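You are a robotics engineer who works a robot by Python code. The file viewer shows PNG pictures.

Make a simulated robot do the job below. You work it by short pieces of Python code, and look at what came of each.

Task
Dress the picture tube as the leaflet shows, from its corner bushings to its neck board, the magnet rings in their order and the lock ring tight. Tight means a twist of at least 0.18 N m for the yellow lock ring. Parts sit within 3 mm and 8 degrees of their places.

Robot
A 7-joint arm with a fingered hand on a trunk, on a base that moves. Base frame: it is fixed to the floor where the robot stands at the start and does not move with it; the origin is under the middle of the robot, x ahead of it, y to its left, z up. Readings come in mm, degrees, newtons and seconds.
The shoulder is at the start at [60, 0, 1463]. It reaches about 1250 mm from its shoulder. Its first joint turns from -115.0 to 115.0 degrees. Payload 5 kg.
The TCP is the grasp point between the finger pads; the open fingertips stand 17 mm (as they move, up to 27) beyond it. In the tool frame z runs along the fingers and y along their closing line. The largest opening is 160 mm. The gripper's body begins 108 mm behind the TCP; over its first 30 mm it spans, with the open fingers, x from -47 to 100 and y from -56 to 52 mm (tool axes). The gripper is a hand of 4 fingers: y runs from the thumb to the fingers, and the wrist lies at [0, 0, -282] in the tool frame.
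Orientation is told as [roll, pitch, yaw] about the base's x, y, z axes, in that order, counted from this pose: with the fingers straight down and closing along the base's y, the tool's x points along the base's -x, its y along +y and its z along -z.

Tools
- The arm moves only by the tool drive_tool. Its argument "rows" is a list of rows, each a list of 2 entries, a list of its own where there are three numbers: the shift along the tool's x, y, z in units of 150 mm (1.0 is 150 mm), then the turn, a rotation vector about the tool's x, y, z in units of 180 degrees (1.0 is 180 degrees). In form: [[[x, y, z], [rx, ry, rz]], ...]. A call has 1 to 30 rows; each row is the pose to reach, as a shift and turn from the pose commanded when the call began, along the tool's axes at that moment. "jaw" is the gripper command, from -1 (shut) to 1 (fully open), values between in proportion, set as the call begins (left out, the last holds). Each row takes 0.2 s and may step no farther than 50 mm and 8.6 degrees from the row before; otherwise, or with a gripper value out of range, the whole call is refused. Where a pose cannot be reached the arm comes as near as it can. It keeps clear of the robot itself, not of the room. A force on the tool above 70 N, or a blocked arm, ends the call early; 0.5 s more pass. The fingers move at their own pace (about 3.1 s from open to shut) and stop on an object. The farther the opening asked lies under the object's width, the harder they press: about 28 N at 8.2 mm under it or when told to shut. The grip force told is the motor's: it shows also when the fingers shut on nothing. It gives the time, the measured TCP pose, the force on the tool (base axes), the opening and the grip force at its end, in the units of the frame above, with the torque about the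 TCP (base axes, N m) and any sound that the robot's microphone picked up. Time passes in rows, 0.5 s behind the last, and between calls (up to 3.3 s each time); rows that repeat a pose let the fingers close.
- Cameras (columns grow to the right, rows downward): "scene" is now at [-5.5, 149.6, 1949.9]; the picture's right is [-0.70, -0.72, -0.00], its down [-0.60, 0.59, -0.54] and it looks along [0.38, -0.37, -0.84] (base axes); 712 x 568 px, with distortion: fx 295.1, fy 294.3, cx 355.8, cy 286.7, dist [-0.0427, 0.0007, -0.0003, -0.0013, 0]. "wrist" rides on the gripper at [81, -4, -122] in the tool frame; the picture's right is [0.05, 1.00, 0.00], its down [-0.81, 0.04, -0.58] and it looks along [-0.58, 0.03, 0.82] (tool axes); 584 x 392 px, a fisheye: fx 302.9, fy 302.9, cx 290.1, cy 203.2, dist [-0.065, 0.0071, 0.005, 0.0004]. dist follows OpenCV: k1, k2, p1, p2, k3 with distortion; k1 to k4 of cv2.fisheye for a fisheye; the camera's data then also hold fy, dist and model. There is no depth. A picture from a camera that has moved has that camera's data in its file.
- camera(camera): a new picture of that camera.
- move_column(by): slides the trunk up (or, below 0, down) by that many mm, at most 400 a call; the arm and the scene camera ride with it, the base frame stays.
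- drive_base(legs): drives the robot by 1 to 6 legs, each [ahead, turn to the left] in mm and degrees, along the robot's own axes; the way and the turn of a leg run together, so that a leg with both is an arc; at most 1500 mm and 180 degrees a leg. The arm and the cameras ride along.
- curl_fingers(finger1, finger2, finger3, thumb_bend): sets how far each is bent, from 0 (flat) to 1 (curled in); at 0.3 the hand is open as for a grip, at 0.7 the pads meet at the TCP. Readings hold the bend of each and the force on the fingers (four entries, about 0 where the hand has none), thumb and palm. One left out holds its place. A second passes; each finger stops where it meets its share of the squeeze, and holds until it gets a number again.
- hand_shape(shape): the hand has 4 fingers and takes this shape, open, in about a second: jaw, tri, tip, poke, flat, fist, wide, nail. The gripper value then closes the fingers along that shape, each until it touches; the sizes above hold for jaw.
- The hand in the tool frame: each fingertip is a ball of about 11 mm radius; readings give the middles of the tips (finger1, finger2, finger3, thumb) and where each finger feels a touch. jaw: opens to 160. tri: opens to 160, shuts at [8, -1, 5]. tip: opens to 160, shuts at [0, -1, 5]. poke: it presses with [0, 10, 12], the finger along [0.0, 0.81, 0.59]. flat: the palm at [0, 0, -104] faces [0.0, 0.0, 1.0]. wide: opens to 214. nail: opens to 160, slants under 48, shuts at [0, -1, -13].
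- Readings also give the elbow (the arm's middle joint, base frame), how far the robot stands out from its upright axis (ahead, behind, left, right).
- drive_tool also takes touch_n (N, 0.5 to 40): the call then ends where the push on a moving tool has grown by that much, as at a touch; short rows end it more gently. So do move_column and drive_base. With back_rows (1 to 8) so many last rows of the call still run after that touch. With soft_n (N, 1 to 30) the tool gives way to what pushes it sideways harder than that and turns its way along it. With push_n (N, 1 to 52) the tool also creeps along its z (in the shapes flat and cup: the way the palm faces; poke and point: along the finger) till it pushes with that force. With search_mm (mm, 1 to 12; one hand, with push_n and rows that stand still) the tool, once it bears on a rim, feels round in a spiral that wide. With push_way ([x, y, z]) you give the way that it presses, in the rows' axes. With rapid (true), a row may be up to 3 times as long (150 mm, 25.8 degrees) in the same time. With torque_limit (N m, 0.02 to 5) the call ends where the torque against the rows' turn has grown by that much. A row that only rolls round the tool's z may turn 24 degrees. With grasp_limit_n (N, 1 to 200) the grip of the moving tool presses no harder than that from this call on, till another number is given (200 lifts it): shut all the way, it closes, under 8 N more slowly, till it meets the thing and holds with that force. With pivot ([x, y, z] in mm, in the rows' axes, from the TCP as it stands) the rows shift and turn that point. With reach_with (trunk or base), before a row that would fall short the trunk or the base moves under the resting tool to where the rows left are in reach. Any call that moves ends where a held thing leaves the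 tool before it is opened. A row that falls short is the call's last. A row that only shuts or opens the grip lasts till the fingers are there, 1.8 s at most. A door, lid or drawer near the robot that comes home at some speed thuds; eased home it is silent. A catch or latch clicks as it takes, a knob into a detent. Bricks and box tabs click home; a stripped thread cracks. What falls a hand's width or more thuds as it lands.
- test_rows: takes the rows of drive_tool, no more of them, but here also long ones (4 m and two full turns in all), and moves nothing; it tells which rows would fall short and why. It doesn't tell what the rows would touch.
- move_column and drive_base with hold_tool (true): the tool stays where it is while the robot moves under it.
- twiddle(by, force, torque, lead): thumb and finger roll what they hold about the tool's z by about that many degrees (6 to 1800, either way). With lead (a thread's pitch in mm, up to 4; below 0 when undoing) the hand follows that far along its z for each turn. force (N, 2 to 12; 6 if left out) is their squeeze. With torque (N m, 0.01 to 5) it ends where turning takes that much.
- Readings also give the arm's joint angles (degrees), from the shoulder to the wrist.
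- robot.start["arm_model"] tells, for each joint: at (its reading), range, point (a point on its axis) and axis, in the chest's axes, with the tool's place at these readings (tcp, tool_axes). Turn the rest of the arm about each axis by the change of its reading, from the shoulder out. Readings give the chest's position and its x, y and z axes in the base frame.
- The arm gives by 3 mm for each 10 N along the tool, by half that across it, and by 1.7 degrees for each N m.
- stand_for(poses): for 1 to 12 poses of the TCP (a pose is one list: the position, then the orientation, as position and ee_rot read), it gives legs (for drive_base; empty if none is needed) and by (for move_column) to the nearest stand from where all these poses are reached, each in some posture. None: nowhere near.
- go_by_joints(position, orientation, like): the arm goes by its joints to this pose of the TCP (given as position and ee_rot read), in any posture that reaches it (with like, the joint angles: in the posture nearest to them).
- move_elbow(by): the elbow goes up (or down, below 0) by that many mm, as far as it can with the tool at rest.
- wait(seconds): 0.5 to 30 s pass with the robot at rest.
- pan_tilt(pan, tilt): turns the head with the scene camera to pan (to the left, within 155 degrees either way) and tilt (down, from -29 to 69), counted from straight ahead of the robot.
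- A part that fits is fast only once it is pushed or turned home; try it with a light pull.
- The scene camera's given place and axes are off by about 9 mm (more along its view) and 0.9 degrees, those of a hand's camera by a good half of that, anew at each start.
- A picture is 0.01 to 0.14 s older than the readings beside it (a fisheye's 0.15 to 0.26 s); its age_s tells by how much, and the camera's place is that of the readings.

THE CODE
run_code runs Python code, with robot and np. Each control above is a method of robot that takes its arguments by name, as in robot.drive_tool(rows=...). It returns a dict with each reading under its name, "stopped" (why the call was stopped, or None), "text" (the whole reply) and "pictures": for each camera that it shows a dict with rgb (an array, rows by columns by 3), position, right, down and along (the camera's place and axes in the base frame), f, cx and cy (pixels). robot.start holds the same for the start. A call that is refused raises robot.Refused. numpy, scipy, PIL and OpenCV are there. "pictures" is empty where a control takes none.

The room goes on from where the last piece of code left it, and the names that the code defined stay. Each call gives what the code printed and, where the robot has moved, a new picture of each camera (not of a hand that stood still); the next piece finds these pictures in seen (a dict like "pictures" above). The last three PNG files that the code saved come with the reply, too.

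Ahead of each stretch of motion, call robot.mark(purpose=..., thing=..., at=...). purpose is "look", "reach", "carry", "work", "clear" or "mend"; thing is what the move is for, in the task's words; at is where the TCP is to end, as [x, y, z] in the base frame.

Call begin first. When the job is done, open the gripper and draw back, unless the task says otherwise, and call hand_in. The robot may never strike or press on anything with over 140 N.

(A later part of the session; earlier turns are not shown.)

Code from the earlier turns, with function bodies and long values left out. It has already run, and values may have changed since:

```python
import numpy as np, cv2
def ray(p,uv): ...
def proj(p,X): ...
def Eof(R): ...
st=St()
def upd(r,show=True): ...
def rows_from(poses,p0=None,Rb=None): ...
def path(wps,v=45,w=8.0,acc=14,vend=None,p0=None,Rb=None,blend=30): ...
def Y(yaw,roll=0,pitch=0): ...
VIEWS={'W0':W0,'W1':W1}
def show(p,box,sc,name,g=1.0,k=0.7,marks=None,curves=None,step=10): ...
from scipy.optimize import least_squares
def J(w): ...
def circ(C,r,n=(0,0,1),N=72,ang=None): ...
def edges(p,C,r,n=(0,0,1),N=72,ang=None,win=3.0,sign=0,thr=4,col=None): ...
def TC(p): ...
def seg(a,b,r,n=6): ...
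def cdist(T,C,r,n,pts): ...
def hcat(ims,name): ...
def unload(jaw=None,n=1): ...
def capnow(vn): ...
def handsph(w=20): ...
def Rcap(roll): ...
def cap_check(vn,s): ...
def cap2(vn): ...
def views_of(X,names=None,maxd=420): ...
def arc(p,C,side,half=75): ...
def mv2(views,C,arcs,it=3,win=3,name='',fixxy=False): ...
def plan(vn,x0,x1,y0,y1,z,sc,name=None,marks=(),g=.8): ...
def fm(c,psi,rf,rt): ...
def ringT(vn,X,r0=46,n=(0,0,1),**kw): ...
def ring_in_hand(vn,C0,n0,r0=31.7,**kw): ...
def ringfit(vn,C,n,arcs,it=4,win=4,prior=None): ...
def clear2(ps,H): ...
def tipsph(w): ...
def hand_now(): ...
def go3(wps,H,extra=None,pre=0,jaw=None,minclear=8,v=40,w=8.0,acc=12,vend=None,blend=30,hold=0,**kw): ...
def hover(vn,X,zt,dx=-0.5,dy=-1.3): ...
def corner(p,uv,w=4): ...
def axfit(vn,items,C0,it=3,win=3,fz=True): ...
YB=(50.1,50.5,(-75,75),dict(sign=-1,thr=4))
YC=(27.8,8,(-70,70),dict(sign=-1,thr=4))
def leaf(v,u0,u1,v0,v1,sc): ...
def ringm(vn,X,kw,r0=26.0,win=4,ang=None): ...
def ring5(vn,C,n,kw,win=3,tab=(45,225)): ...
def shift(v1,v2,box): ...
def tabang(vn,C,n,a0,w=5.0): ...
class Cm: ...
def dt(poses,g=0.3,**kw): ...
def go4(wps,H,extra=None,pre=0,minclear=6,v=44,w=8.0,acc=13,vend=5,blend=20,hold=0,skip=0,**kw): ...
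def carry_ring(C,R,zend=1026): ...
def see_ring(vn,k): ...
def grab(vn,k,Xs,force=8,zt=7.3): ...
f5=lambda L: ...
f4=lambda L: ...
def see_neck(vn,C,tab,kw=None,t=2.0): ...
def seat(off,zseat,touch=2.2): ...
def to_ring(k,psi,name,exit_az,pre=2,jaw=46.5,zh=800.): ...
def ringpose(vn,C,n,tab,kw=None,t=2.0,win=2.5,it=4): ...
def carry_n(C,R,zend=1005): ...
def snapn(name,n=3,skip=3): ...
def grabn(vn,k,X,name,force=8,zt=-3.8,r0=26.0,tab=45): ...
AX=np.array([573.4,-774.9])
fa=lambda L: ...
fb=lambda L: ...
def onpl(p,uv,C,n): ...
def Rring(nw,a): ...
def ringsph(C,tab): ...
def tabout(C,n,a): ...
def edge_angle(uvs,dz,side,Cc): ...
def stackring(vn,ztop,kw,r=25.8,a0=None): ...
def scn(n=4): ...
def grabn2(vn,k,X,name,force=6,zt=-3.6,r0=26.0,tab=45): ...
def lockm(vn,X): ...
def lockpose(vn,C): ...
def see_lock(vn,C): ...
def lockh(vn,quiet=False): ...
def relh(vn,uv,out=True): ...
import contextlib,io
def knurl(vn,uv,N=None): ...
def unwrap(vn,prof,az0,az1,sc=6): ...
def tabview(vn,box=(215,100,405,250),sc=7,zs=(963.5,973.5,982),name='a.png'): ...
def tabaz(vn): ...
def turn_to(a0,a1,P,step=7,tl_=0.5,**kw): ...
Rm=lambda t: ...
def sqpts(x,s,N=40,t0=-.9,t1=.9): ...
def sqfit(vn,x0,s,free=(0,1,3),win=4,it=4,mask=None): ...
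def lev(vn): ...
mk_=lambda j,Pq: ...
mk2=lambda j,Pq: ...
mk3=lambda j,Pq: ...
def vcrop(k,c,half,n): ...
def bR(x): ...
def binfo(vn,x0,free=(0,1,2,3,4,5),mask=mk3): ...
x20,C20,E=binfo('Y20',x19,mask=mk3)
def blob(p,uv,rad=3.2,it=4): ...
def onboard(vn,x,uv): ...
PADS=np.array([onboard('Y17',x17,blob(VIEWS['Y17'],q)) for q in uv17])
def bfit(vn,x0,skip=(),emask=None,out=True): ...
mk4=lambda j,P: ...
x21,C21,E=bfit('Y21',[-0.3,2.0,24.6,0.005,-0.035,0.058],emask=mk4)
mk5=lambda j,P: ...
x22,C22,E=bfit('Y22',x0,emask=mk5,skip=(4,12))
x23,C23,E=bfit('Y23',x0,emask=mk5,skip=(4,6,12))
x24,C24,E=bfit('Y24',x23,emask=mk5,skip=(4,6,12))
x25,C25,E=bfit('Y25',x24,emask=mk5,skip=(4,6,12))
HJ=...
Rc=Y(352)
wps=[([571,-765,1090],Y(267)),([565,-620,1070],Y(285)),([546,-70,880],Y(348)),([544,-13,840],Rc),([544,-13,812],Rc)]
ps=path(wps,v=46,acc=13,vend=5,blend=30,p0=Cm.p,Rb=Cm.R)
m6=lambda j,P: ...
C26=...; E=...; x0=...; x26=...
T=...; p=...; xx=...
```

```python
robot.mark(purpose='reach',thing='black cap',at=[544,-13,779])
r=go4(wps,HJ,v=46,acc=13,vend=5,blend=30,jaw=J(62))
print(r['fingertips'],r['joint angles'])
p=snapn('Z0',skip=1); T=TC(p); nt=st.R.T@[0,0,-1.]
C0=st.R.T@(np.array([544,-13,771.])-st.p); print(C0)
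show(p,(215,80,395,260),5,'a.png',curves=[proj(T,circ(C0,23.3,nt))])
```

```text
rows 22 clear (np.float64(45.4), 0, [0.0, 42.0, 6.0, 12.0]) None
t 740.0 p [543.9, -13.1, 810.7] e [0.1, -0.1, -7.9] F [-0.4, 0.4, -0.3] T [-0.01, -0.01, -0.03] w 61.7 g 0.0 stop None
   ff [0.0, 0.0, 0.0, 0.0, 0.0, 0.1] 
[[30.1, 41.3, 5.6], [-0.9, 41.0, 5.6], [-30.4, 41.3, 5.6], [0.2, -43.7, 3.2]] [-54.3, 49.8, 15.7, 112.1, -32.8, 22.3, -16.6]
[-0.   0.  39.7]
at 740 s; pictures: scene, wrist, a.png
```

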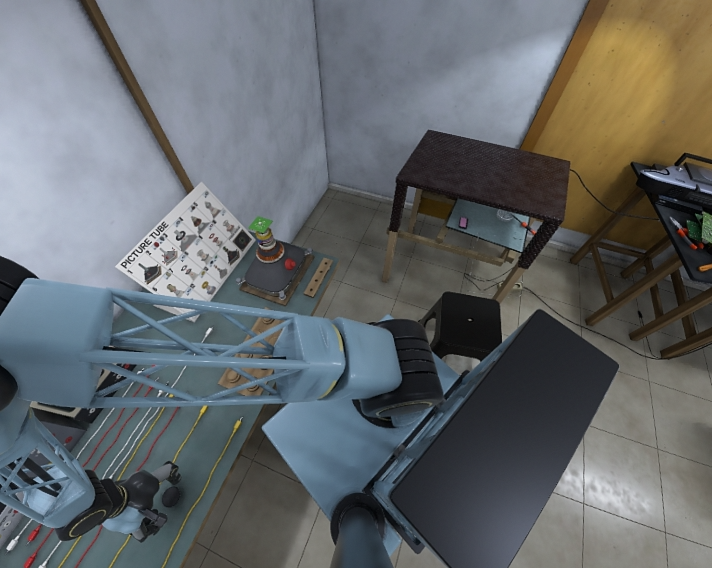

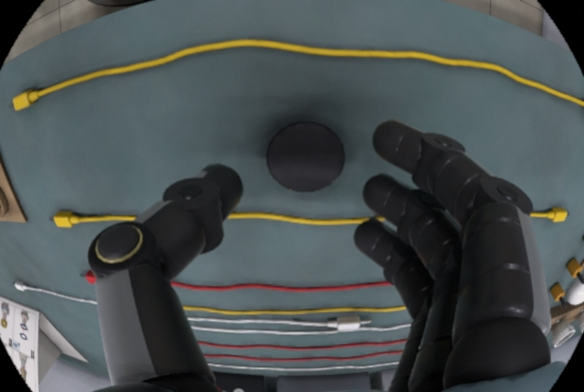

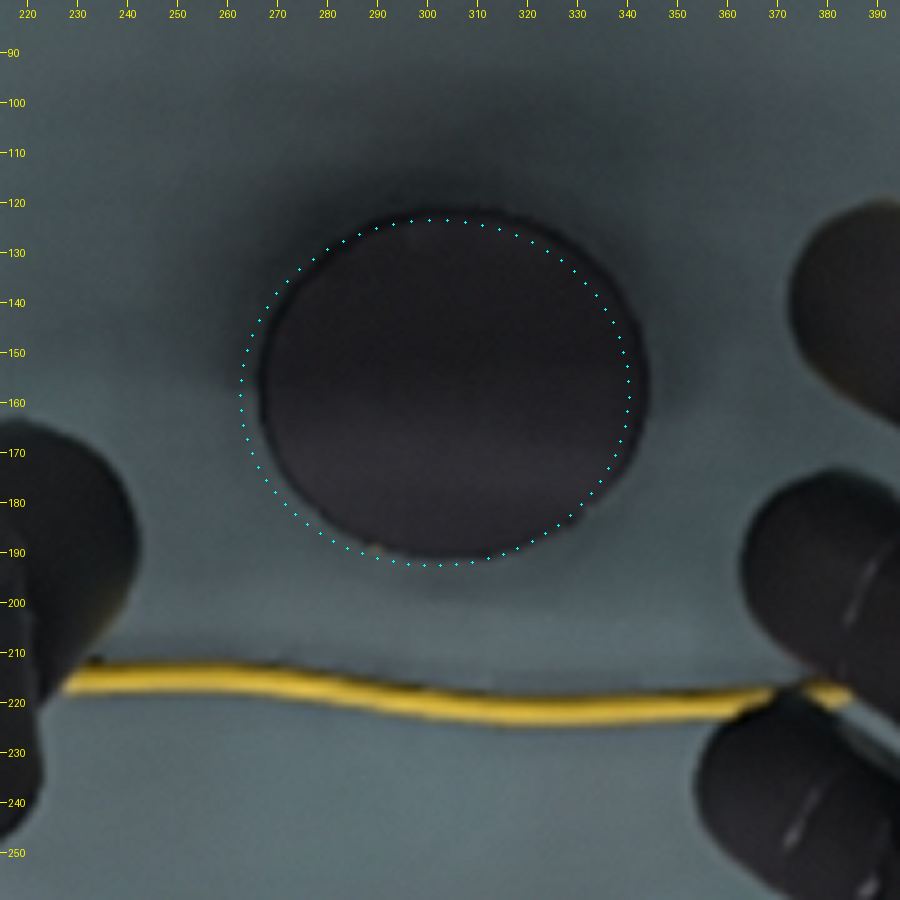

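```python
def capfit(vn,C,r0,n=None,t=1.8,free='xyr',arcs=((-80,80,1),(100,260,0)),win=5,kw=dict(sign=1,thr=2)):
    p=VIEWS[vn]; T=TC(p); n=p['tR'].T@[0,0,-1.] if n is None else np.array(n,float); x=np.r_[C,r0,n[:2]/n[2]]
    idx=['xyzrab'.index(c) for c in free]
    def nn(x): v=np.array([x[4],x[5],1]); return v/np.linalg.norm(v)
    for k in range(4):
        Es=[edges(T,x[:3]+t*lo*nn(x),x[3],nn(x),ang=(a,b),N=max(8,int((b-a)/4)),win=win if k==0 else 2,**kw) for a,b,lo in arcs]
        def f(y):
            z=x.copy(); z[idx]=y
            return np.concatenate([cdist(T,z[:3]+t*lo*nn(z),z[3],nn(z),E) for (a,b,lo),E in zip(arcs,Es) if len(E)])
        so=least_squares(f,x[idx],loss='cauchy',f_scale=.4); x[idx]=so.x
    print(vn,'cap',x[:3].round(2).tolist(),'r',x[3].round(2),'tilt',np.degrees(x[4:6]).round(1).tolist(),'res',np.median(abs(so.fun)).round(2),[len(E) for E in Es]); return x,Es
c0,Es=capfit('Z0',[0.8,2.3,39.7],23.3)
capfit('Z0',[0.8,2.3,39.7],23.3,free='xyrab')
d=np.r_[c0[:2]-[0,0],0]
D=st.p[2]-781
r=dt([(Cm.p+Cm.R@(d*f+[0,0,z]),Cm.R) for f,z in ((.6,8),(.9,17),(.9,D-4),(.9,D))],g=0)
p=snapn('Z1',skip=1); c1,Es=capfit('Z1',[0,0,st.p[2]-771],c0[3],free='xyz')
capfit('Z1',[0,0,st.p[2]-771],c0[3],free='xyr')
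show(p,(215,100,395,280),5,'a.png',curves=Es,g=.7)
```

```text
Z0 cap [1.09, 2.15, 39.7] r 23.66 tilt [0.1, -0.1] res 0.16 [40, 40]
Z0 cap [1.05, 2.18, 39.7] r 23.72 tilt [0.7, -0.6] res 0.14 [40, 40]
t 741.2 p [542.8, -9.3, 781.9] e [0.2, -0.1, -8.0] F [0.0, -0.4, -0.5] T [0.0, 0.01, 0.01] w 61.7 g 0.1 stop None
   ff [0.0, 0.0, 0.0, 0.1, 0.0, 0.0] 
Z1 cap [-1.26, -1.21, 10.95] r 23.66 tilt [0.1, -0.2] res 0.16 [38, 40]
Z1 cap [-1.22, -1.22, 10.9] r 23.65 tilt [0.1, -0.2] res 0.16 [38, 40]
at 741 s; pictures: scene, wrist, a.png
```

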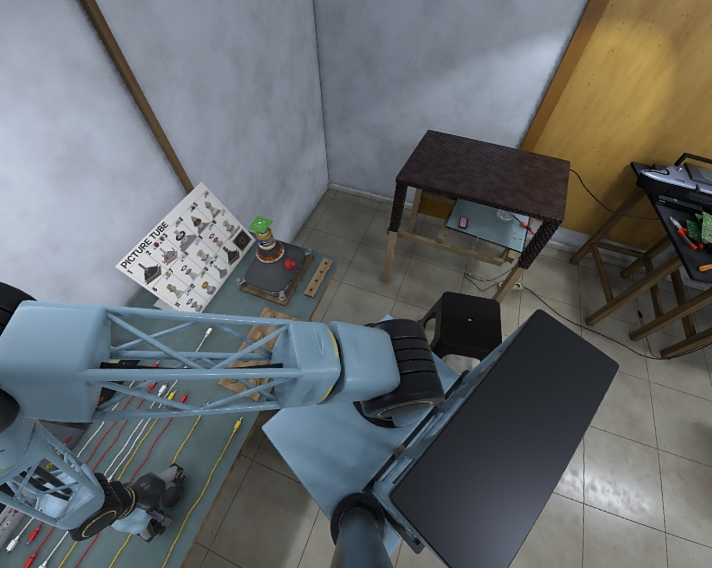

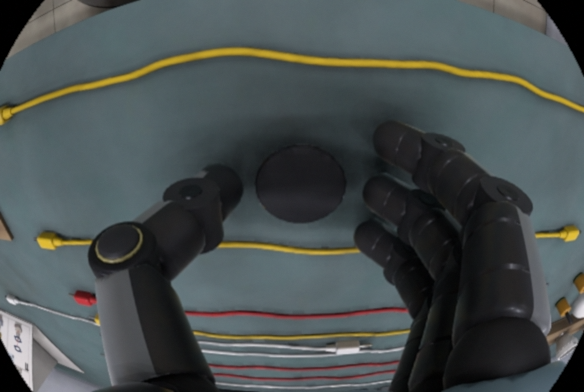

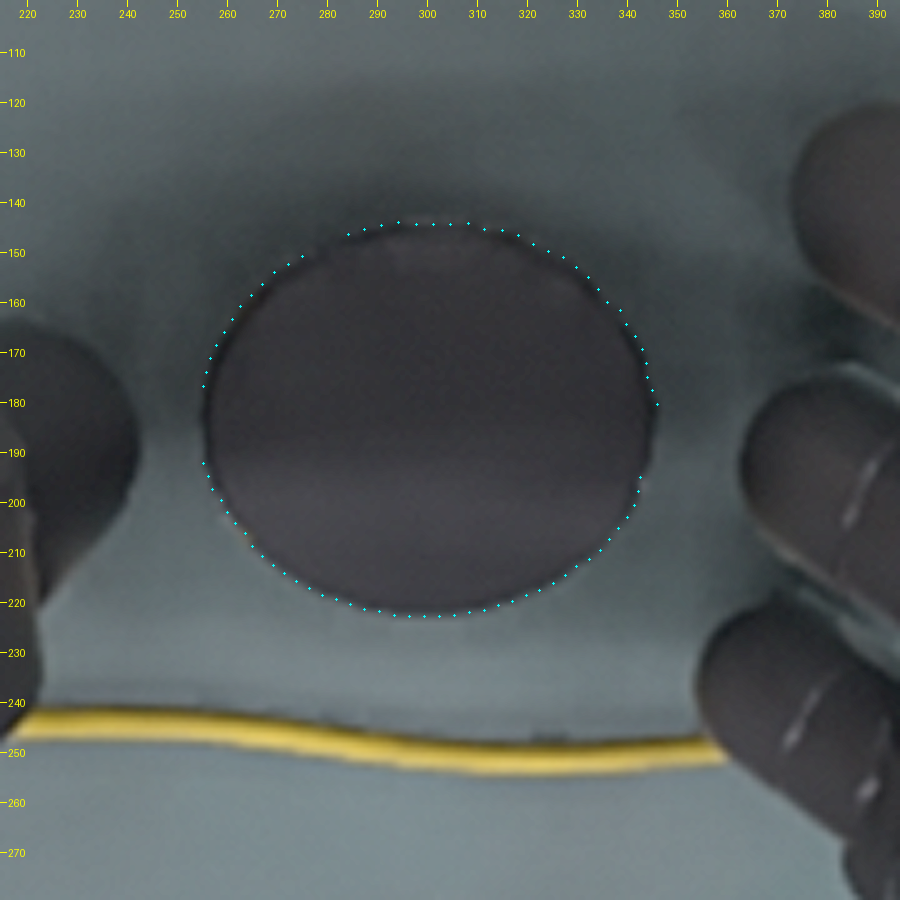

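```python
d=np.array([-0.9,-0.6,0]); p0=Cm.p+Cm.R@d; Rc=Cm.R.copy()
r=dt([(p0+[0,0,-z],Rc) for z in (1.4,2.4,3.2,4,4.8,5.6,6.4,7.2)],touch_n=2,g=0)
if r['stopped']: Cm.p=np.r_[p0[:2],st.p[2]]
print(r['fingertips'],r.get('touch'))
p=snapn('Z2',skip=1); c2,Es=capfit('Z2',[-0.3,-0.3,st.p[2]-771],23.65,free='xyz')
show(p,(215,100,395,280),5,'a.png',curves=Es,g=.7)
```

```text
t 742.7 p [543.5, -10.3, 778.6] e [0.2, -0.1, -8.0] F [0.4, -0.2, 0.1] T [0.03, 0.01, 0.0] w 61.8 g 0.2 stop stopped in row 5: the force on the tool changed by as much as was asked; the commanded pose now lies on the row's line, as far along as the tool got
   ff [0.8, 0.0, 0.0, 0.0, 0.1, 0.0] 
[[30.1, 41.3, 5.6], [-0.9, 41.0, 5.6], [-30.4, 41.3, 5.6], [0.2, -43.7, 3.2]] [[31.7, 40.6, 18.9], None, None, None]
Z2 cap [-0.25, 0.05, 7.11] r 23.65 tilt [0.1, -0.2] res 0.16 [39, 40]
at 743 s; pictures: scene, wrist, a.png
```

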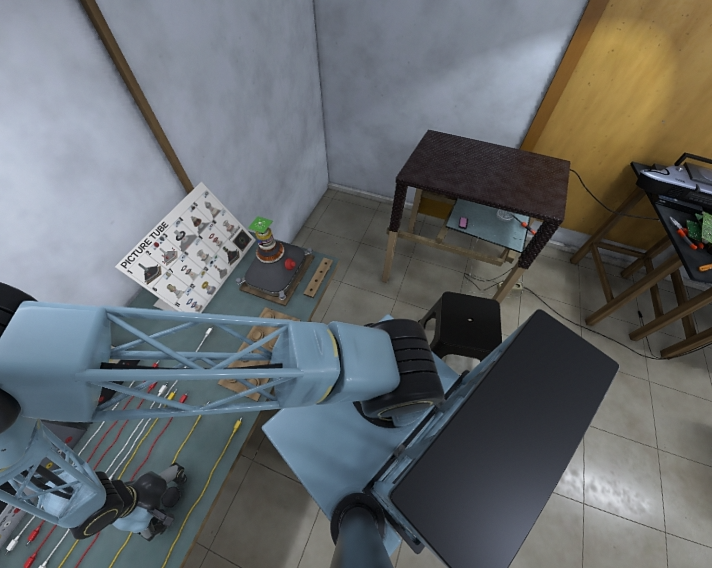

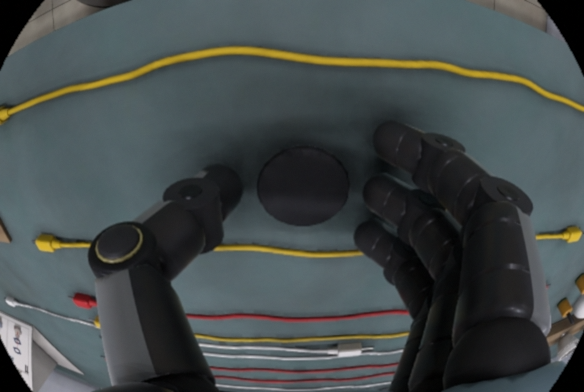

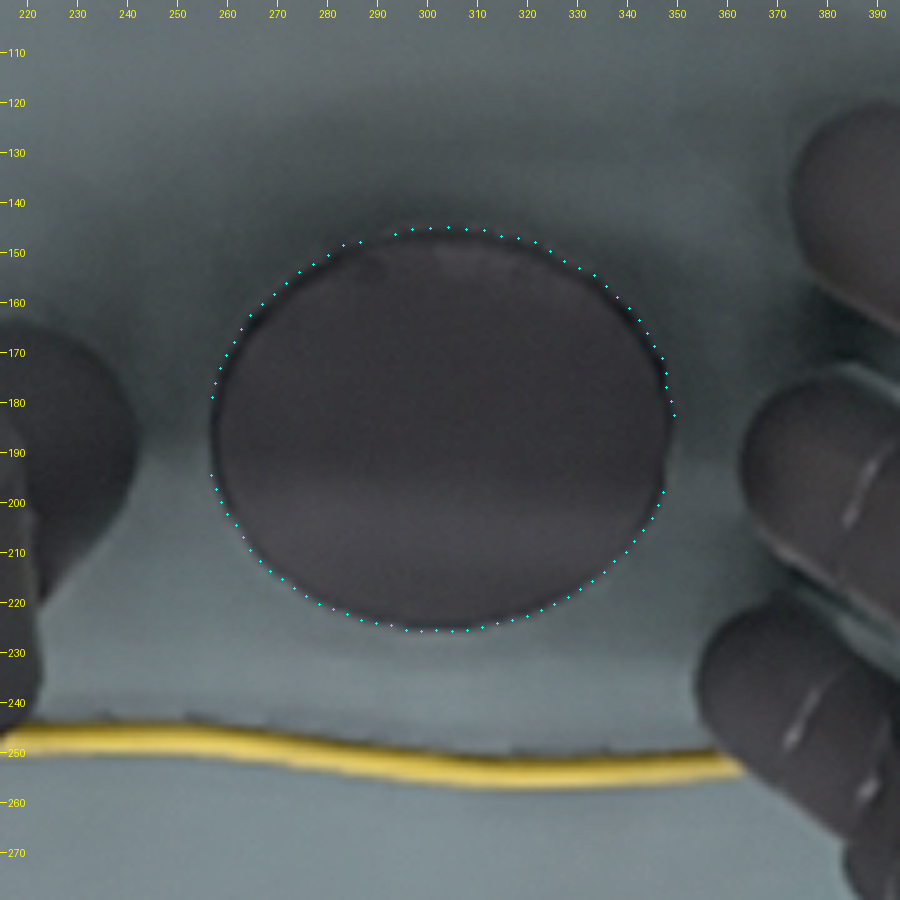

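```python
r=dt([(Cm.p+[0,0,0.3],Cm.R)]*4,jaw=-1,grasp_limit_n=6,g=0)
print(r['fingertips'],r.get('touch'))
p=snapn('Z3',skip=1)
show(p,(215,100,395,280),5,'a.png',g=.7,curves=[proj(TC(p),circ(c2[:3],23.65,[0,0,1]))])
```

```text
t 744.0 p [543.3, -10.3, 779.1] e [0.1, -0.1, -8.0] F [-0.8, -0.6, 2.1] T [-0.09, 0.01, -0.03] w 42.0 g 0.1 stop None
   ff [0.1, 0.4, 0.0, 0.1, 1.9, 0.1] 
[[30.1, 27.4, 5.5], [-0.4, 32.8, 6.6], [-30.9, 28.3, 5.9], [-0.1, -35.3, 4.0]] [None, [1.9, 25.1, 9.5], None, [1.1, -37.5, 16.0]]
at 744 s; pictures: scene, wrist, a.png
```

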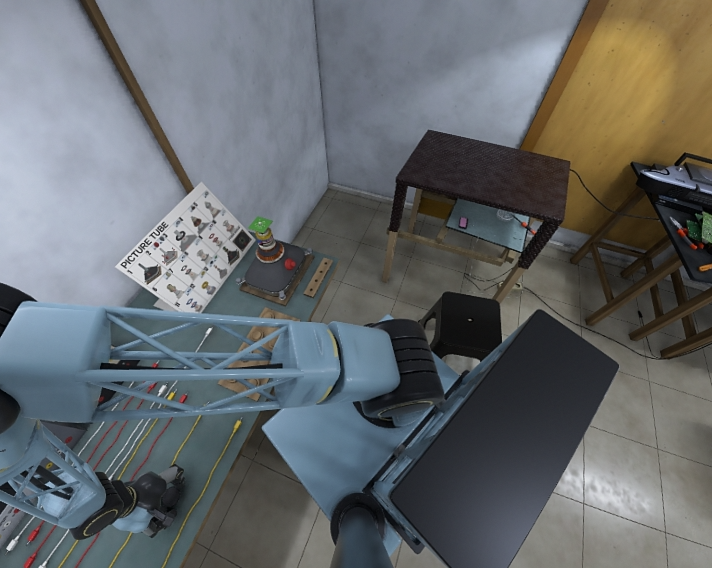

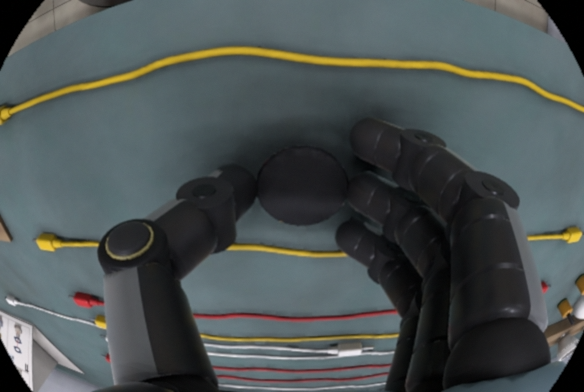

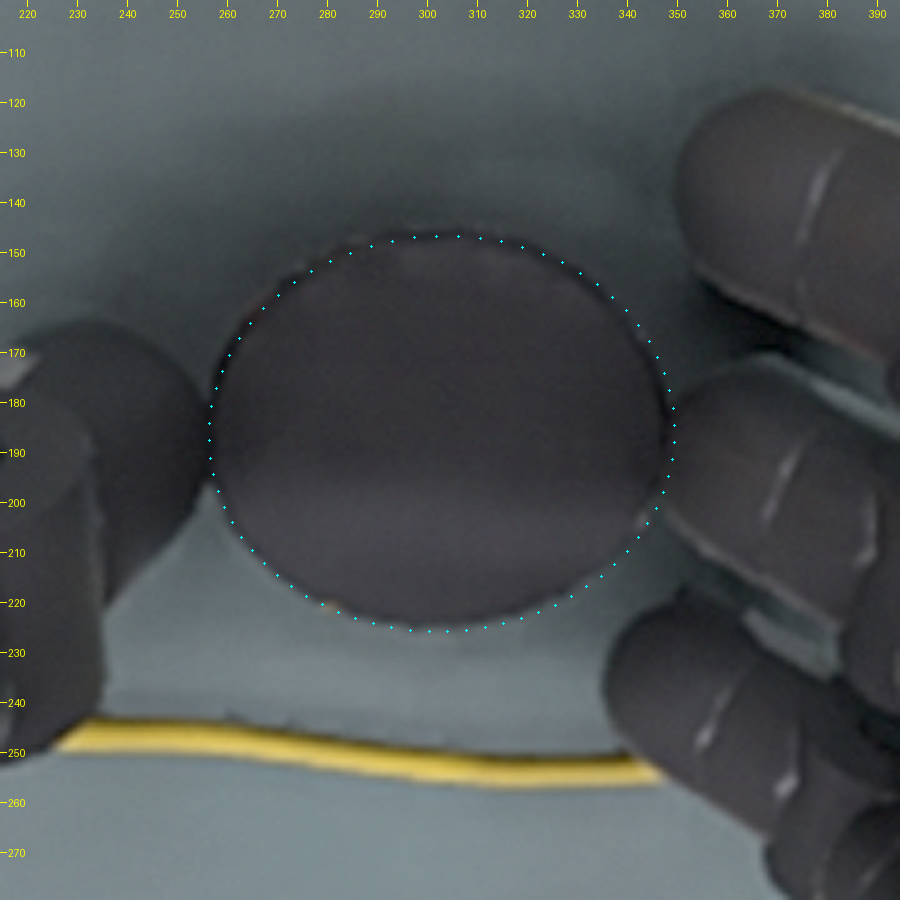

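```python
r=dt([(Cm.p+[0,0,0.4],Cm.R)]*5,g=0)
print(r['fingertips'],r.get('touch'))
p=snapn('Z4',skip=1)
AC=((-60,20,1),(130,240,0))
c4,Es=capfit('Z4',c2[:3],23.65,free='xyz',arcs=AC,win=3)
show(p,(215,100,395,280),5,'a.png',g=.7,curves=Es)
```

```text
t 745.5 p [542.9, -10.6, 779.7] e [0.3, 0.0, -8.0] F [-0.1, 1.9, 3.1] T [0.06, 0.07, -0.06] w 29.6 g 2.1 stop None
   ff [3.7, 0.1, 0.6, 0.0, 1.4, 0.0] 
[[30.0, 9.9, 6.7], [0.0, 32.6, 5.9], [-29.7, 11.8, 7.1], [0.1, -36.8, 4.4]] [[26.7, 6.6, 16.0], None, [-22.0, 8.5, 7.3], [-0.2, -26.1, 7.0]]
Z4 cap [-1.52, -1.42, 8.62] r 23.65 tilt [0.0, -0.3] res 0.1 [18, 18]
at 746 s; pictures: scene, wrist, a.png
```

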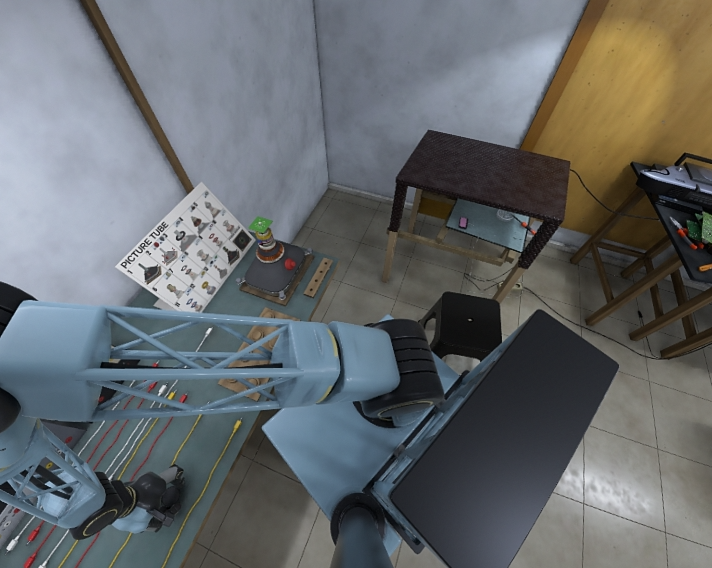

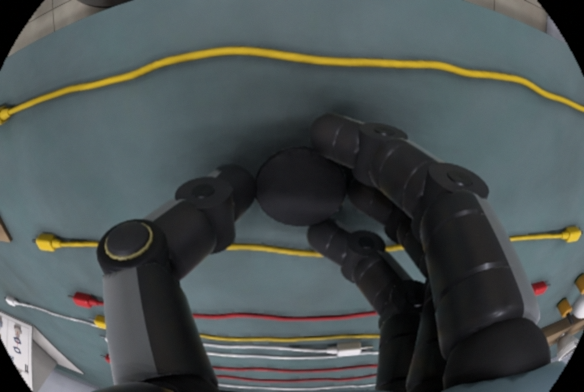

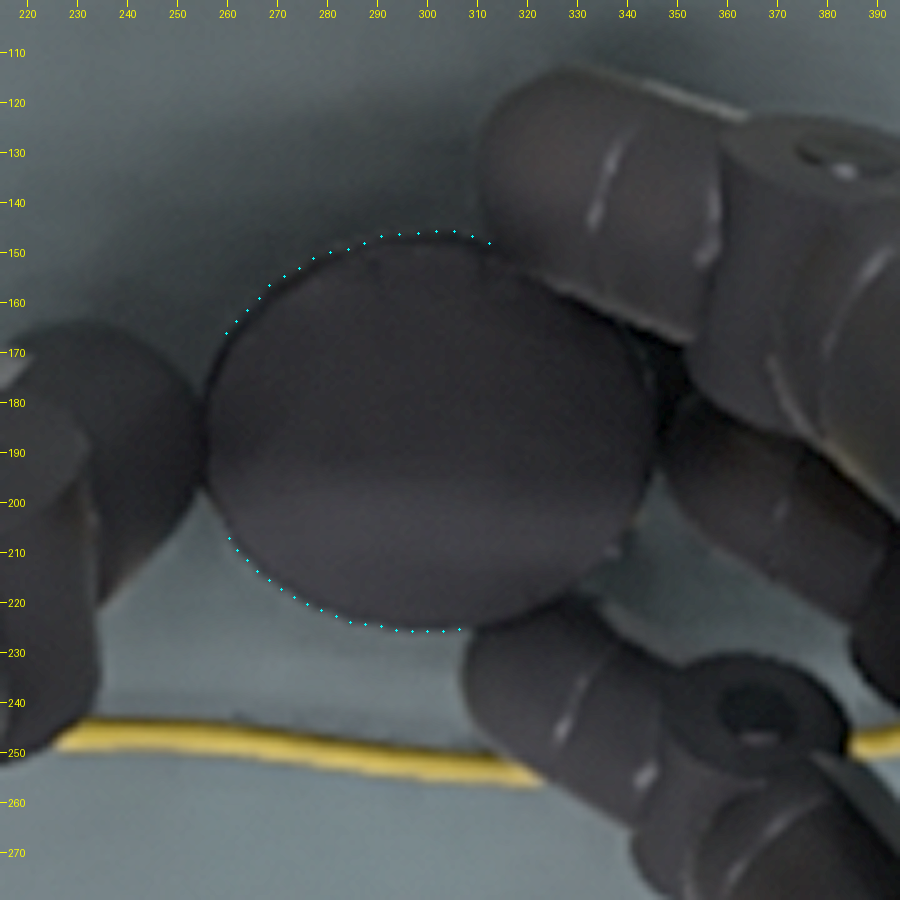

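```python
r=upd(robot.wait(seconds=0.8))
print(r['finger forces'],r['fingertips'],r.get('touch'))
p=snapn('Z5',skip=1)
AC=((-65,10,1),(175,240,0))
c5,Es=capfit('Z5',c4[:3],23.65,free='xyz',arcs=AC,win=3)
show(p,(215,100,395,280),5,'a.png',g=.7,curves=Es)
```

```text
t 746.3 p [542.9, -11.0, 779.4] e [0.3, 0.0, -8.0] F [0.6, 2.0, 2.4] T [0.05, 0.06, -0.02] w 27.7 g 5.8 stop None
[5.0, 1.5, 1.3, 0.0, 5.2, 0.0] [[29.8, 9.2, 7.3], [-0.5, 31.9, 5.6], [-29.7, 9.1, 6.3], [-0.4, -35.4, 4.0]] [[26.7, 5.8, 11.8], [0.2, 22.0, 7.0], [-22.5, 7.7, 6.5], [-0.1, -25.0, 6.7]]
Z5 cap [-1.08, -0.65, 7.15] r 23.65 tilt [0.0, -0.3] res 0.21 [14, 15]
at 746 s; pictures: scene, wrist, a.png
```

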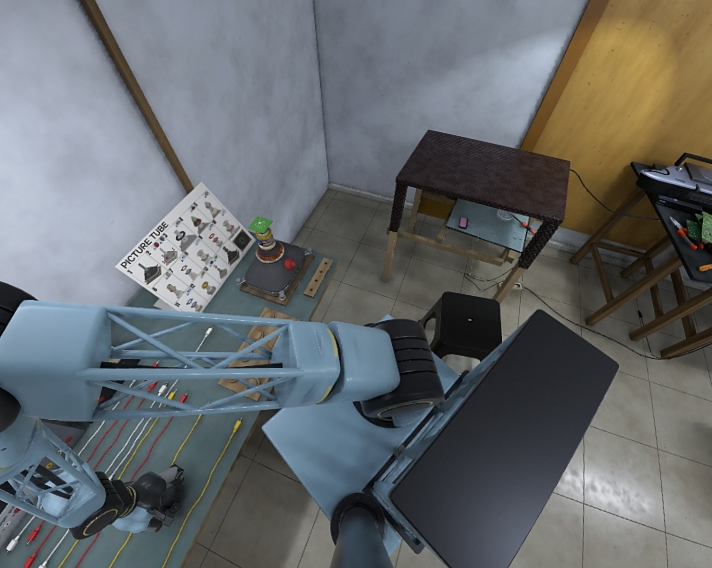

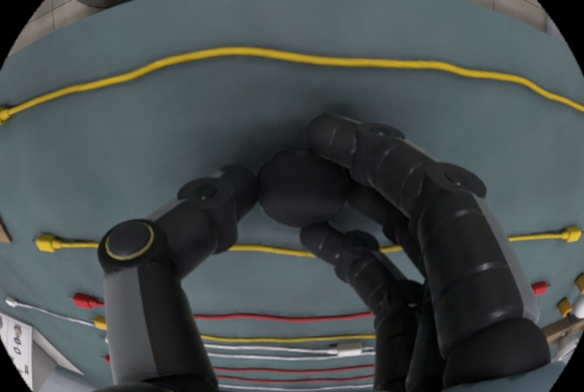

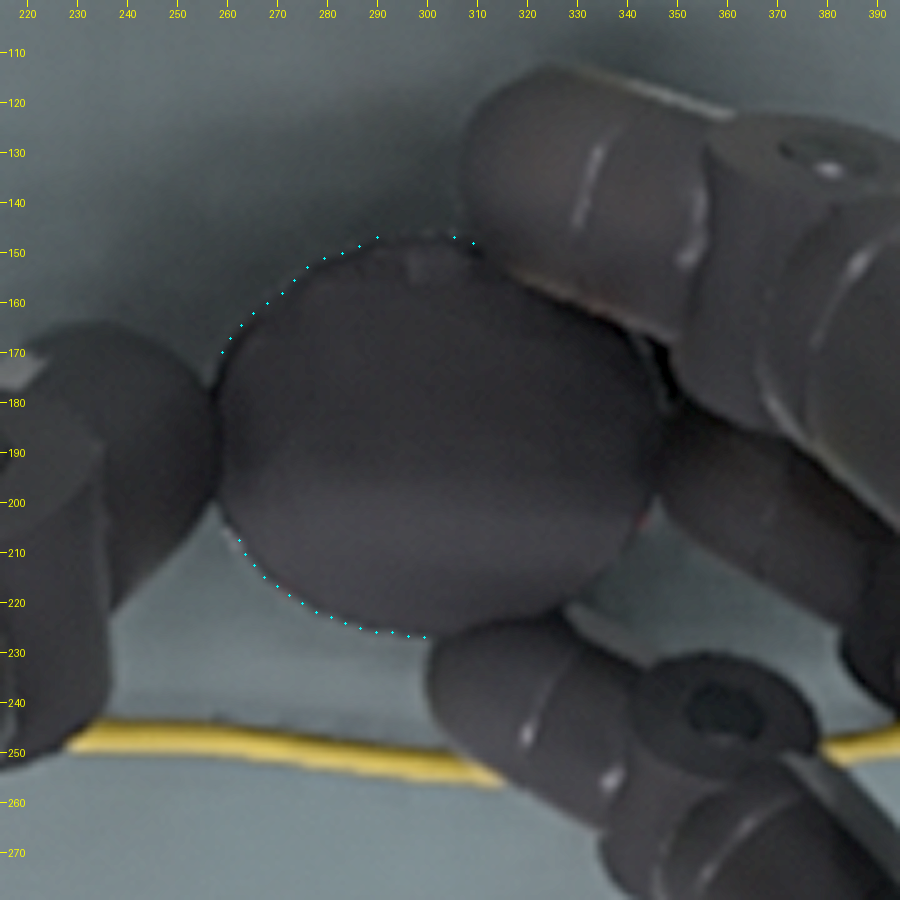

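```python
robot.mark(purpose='carry',thing='black cap',at=[573.4,-774.9,1050])
r=dt([(Cm.p+[0,0,z],Cm.R) for z in (2,5,9,15)],g=0)
print(r['fingertips'],r.get('touch'))
p=snapn('Z6',skip=1)
c6,Es=capfit('Z6',c5[:3],23.65,free='xyz',arcs=AC,win=3)
show(p,(215,100,395,280),5,'a.png',g=.7,curves=Es)
```

```text
t 747.5 p [543.9, -11.5, 794.8] e [0.2, -0.2, -8.0] F [-0.6, -0.5, -0.3] T [-0.02, -0.02, 0.01] w 28.3 g 6.3 stop None
   ff [3.0, 1.6, 1.2, 0.1, 5.2, 0.1] 
[[29.8, 9.2, 7.3], [-0.5, 31.9, 5.6], [-29.7, 9.1, 6.3], [-0.4, -35.4, 4.0]] [[21.7, 5.7, 6.5], [-0.1, 21.7, 7.4], [-23.4, 6.6, 5.3], [-0.5, -25.7, 7.2]]
Z6 cap [-1.49, -0.77, 8.02] r 23.65 tilt [0.2, -0.2] res 0.17 [16, 15]
at 748 s; pictures: scene, wrist, a.png
```

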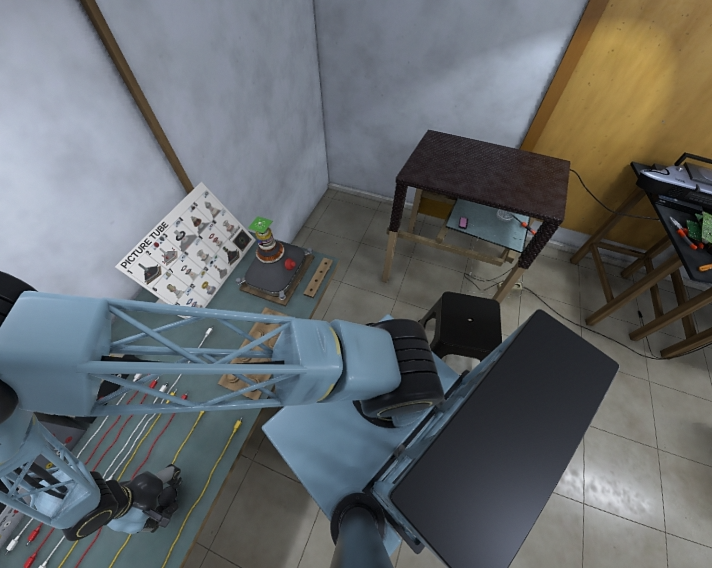

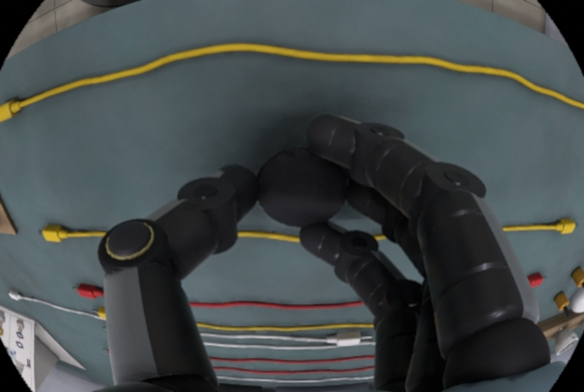

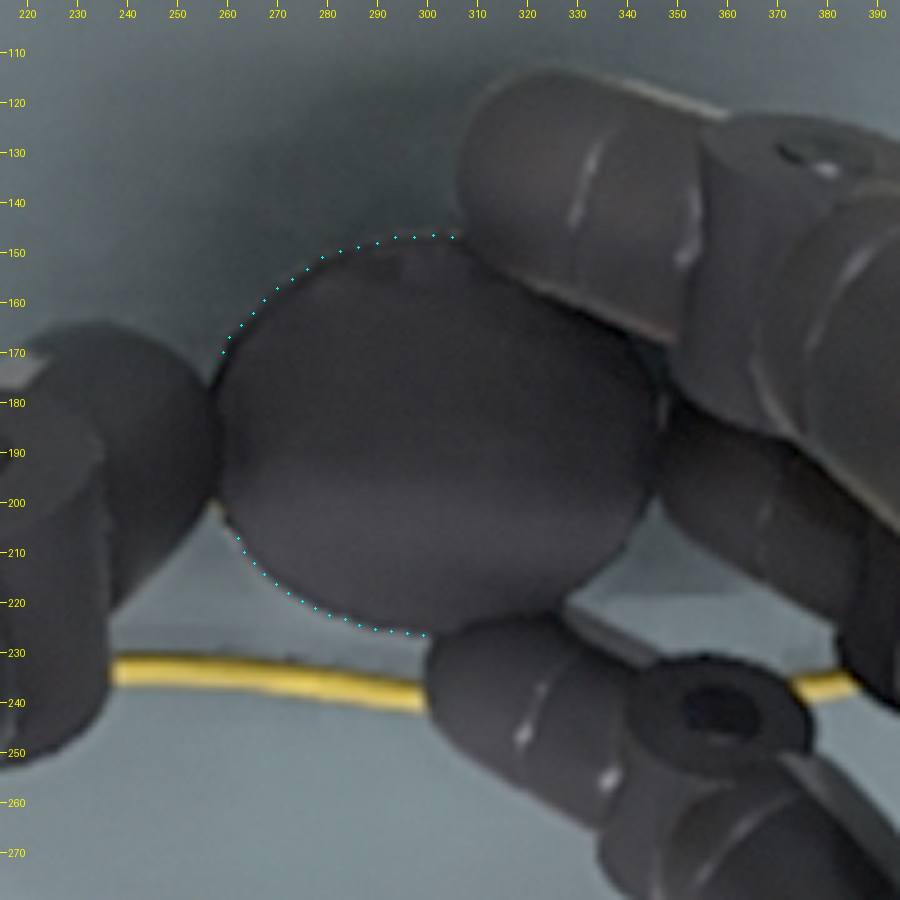

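```python
Rb=Y(268); cc=np.array([-1.3,-0.7,0]); xy=np.array([573.6,-775.3])-(Rb@cc)[:2]
HC=np.vstack([HJ,[[0,0,8,24.]]])
wps=[([544,-20,850],Y(351)),([556,-330,1030],Y(318)),([570,-660,1098],Y(274)),(np.r_[xy,1094],Rb),(np.r_[xy,1065],Rb)]
r=go4(wps,HC,v=44,acc=9,vend=4,blend=22)
print(r['fingertips'],r.get('touch'),r['joint angles'])
p=snapn('Z7',skip=1); T=TC(p); nt=st.R.T@[0,0,-1.]
C7,Es=axfit('Z7',[YB,YC],[*(st.R.T@np.r_[AX-st.p[:2],942-st.p[2]])[:2],st.p[2]-942.3],fz=True)
show(p,(215,50,395,260),5,'a.png',g=.7,curves=list(Es)+[proj(T,circ(c6[:3],23.65,[0,0,1]))])
```

```text
rows 25 clear (np.float64(11.1), 49, [0.0, 0.0, 8.0, 24.0]) None
t 752.8 p [573.3, -773.4, 1062.0] e [0.3, 0.0, -92.1] F [0.3, 0.5, -0.3] T [-0.01, 0.0, -0.02] w 27.6 g 5.5 stop None
   ff [3.1, 1.8, 1.5, 0.0, 4.3, 0.0] 
[[29.6, 7.5, 7.1], [-0.7, 30.9, 5.5], [-30.0, 10.6, 6.1], [-0.4, -35.4, 4.0]] [[21.6, 5.6, 7.3], [0.4, 22.5, 6.2], [-23.4, 7.0, 6.7], [-0.6, -25.3, 7.3]] [12.1, 29.1, 4.6, 104.2, -2.8, 46.6, -34.0]
Z7 axis [-0.45, -0.88, 122.97] res 0.19 [40, 35]
at 753 s; pictures: scene, wrist, a.png
```

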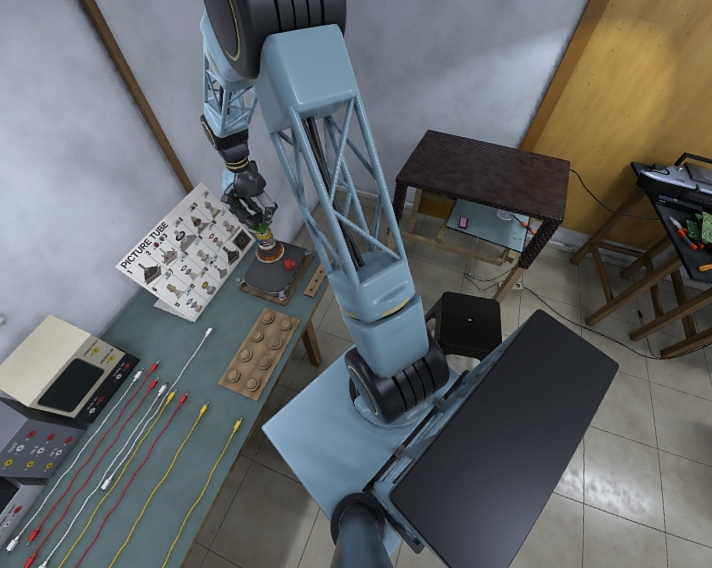

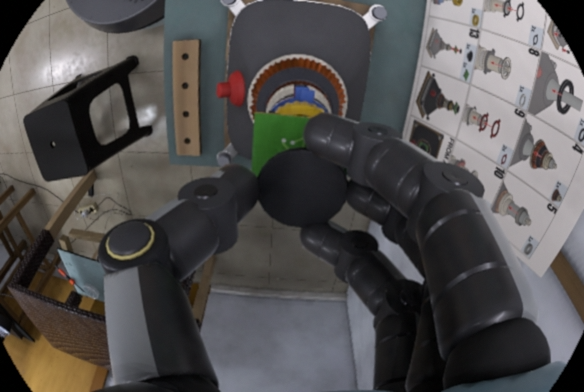

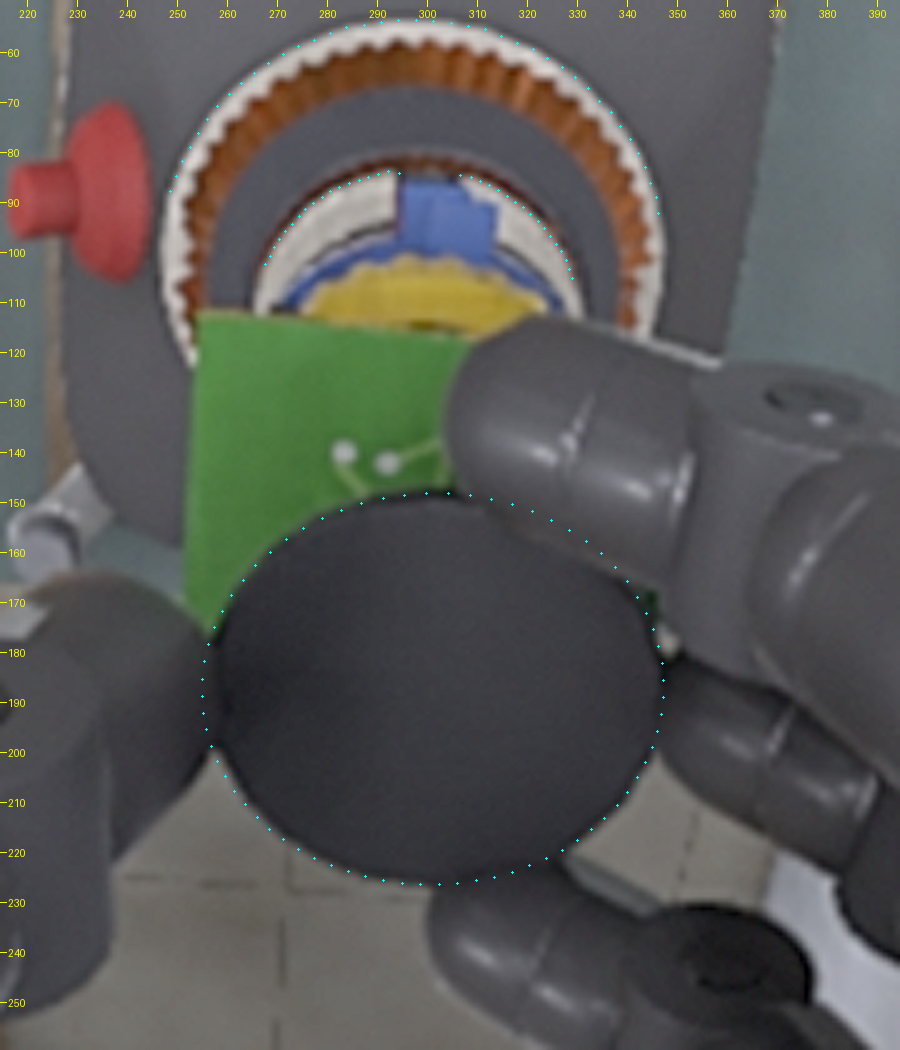

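```python
AC2=((-68,5,1),(128,148,0),(185,245,0))
def see_cap(vn,c,zc=None,pads=(0,1),free='xyz'):
    p=VIEWS[vn]; T=TC(p); tp,tR=p['tp'],p['tR']; nt=tR.T@[0,0,-1.]
    c,Es=capfit(vn,c[:3],23.65,n=[0.002,-0.003,1],free=free,arcs=AC2,win=3,kw=dict(sign=1,thr=4))
    with contextlib.redirect_stdout(io.StringIO()): C,E2=axfit(vn,[YB,YC],[*(tR.T@np.r_[AX-tp[:2],942-tp[2]])[:2],tp[2]-942.3],fz=True)
    # board: level, centre free
    ang=np.radians(Eof(tR)[2]%360-180-84.3); x=np.r_[C-86.7*nt+[0.1,-0.2,0],ang,-nt[1],nt[0]]
    em=lambda j,P:(j==0 and P[1]>-2) or j in(1,2) or (j==3 and P[0]<2)
    for k in range(3):
        q=proj(T,x[:3]+PADS@bR(x).T); ob={i:blob(p,q[i]) for i in pads}; ok=[i for i in ob if ob[i] is not None and np.linalg.norm(ob[i]-q[i])<3.5]; Ob=np.array([ob[i] for i in ok]).reshape(-1,2)
        with contextlib.redirect_stdout(io.StringIO()): _,Eb=sqfit(vn,x,57.56,free=(3,),win=3,it=1,mask=em)
        def f(y):
            z=x.copy(); z[:4]=y; r=[[(z[2]-(C[2]-86.7))*1.0]]
            if ok: r.append(3*(proj(T,z[:3]+PADS[ok]@bR(z).T).reshape(-1,2)-Ob).ravel())
            for (Pp,e,g),E in zip(sqpts(z,57.56,2),Eb):
                if len(E): m=np.cross(Pp[0]-T['position'],g); m/=np.linalg.norm(m); r.append(ray(T,E).reshape(-1,3)@m*303)
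            return np.concatenate(r)
        so=least_squares(f,x[:4],loss='cauchy',f_scale=.4); x[:4]=so.x
    n=np.array([c[4],c[5],1]); n/=np.linalg.norm(n); mouth=c[:3]+11.8*n; pin=x[:3]-7.5*nt; piny=C-94.2*nt
    print('  TCP by picture',(942.3+C[2]).round(1),'board',x[:3].round(2).tolist(),'pin top',pin.round(2).tolist(),'by yoke',piny.round(2).tolist(),'mouth',mouth.round(2).tolist(),len(ok))
    show(p,(215,50,395,260),5,'a.png',g=.7,curves=list(Es)+list(E2)+list(Eb)+[Ob]); return c,pin,piny,mouth
c7,pin,piny,mouth=see_cap('Z7',c6)
capfit('Z7',c7[:3],23.65,n=[0.002,-0.003,1],free='xyzab',arcs=AC2,win=3,kw=dict(sign=1,thr=4))
print(st.R.T@[0,0,-1.]*57.3)
```

```text
Z7 cap [-1.35, -0.33, 7.72] r 23.65 tilt [0.1, -0.2] res 0.14 [17, 5, 15]
  TCP by picture 1065.3 board [-0.22, -0.97, 36.43] pin top [-0.22, -0.93, 28.93] by yoke [-0.45, -0.39, 28.78] mouth [-1.33, -0.37, 19.52] 2
Z7 cap [-2.21, -0.46, 9.11] r 23.65 tilt [-1.2, 0.8] res 0.1 [17, 5, 15]
[ 0.  -0.3 57.3]
at 753 s; pictures: a.png
```

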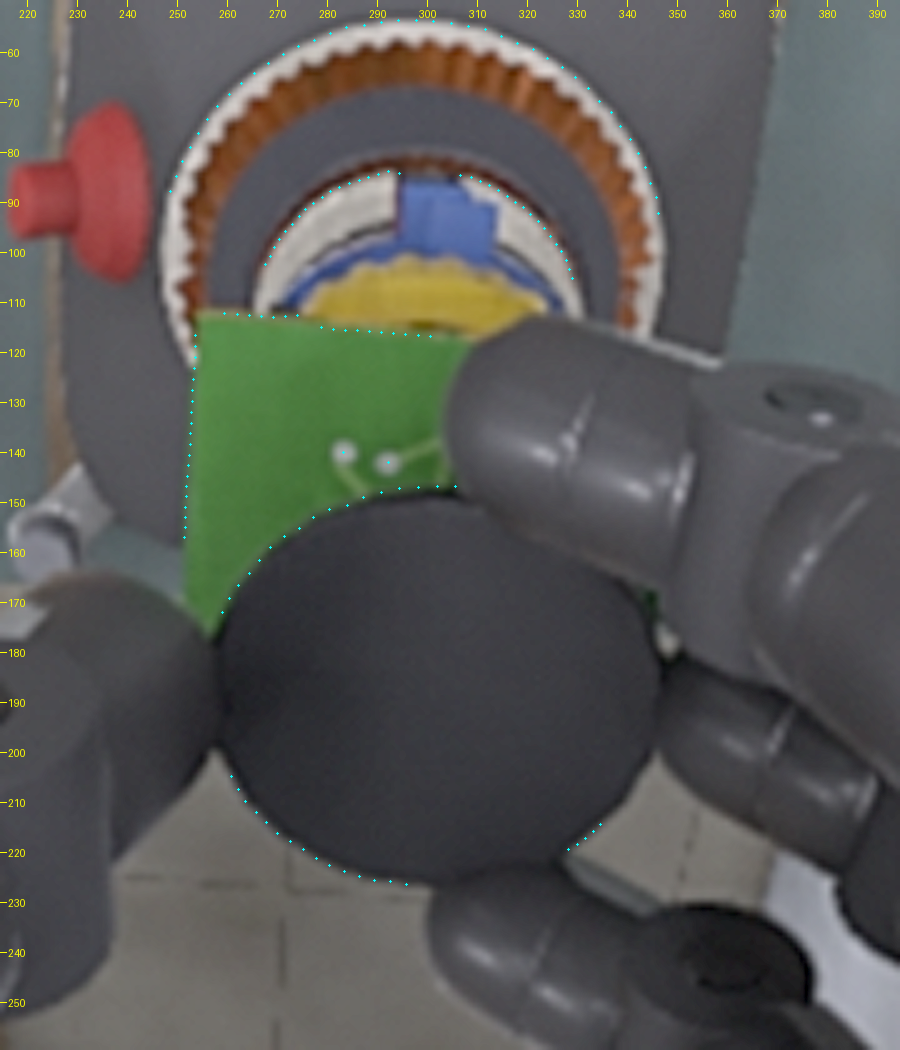

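```python
d=Cm.R@np.array([0.65,-0.3,0]); p0=Cm.p.copy()
r=dt([(p0+d*f+[0,0,-z],Cm.R) for f,z in ((.6,3),(1,5.8),(1,7.2))],g=0)
p=snapn('Z8',skip=1); c8,pin,piny,mouth=see_cap('Z8',c7,pads=(0,1))
```

```text
t 753.8 p [574.1, -773.1, 1056.6] e [0.4, 0.0, -92.0] F [0.0, 0.1, -0.3] T [0.01, 0.0, -0.01] w 27.6 g 6.1 stop None
   ff [3.1, 1.8, 1.4, 0.1, 4.2, 0.0] 
Z8 cap [-1.4, -0.26, 7.71] r 23.65 tilt [0.1, -0.2] res 0.15 [12, 5, 15]
  TCP by picture 1056.3 board [-1.26, -0.87, 27.39] pin top [-1.26, -0.82, 19.89] by yoke [-1.3, -0.28, 19.81] mouth [-1.38, -0.29, 19.51] 1
at 754 s; pictures: scene, wrist, a.png
```

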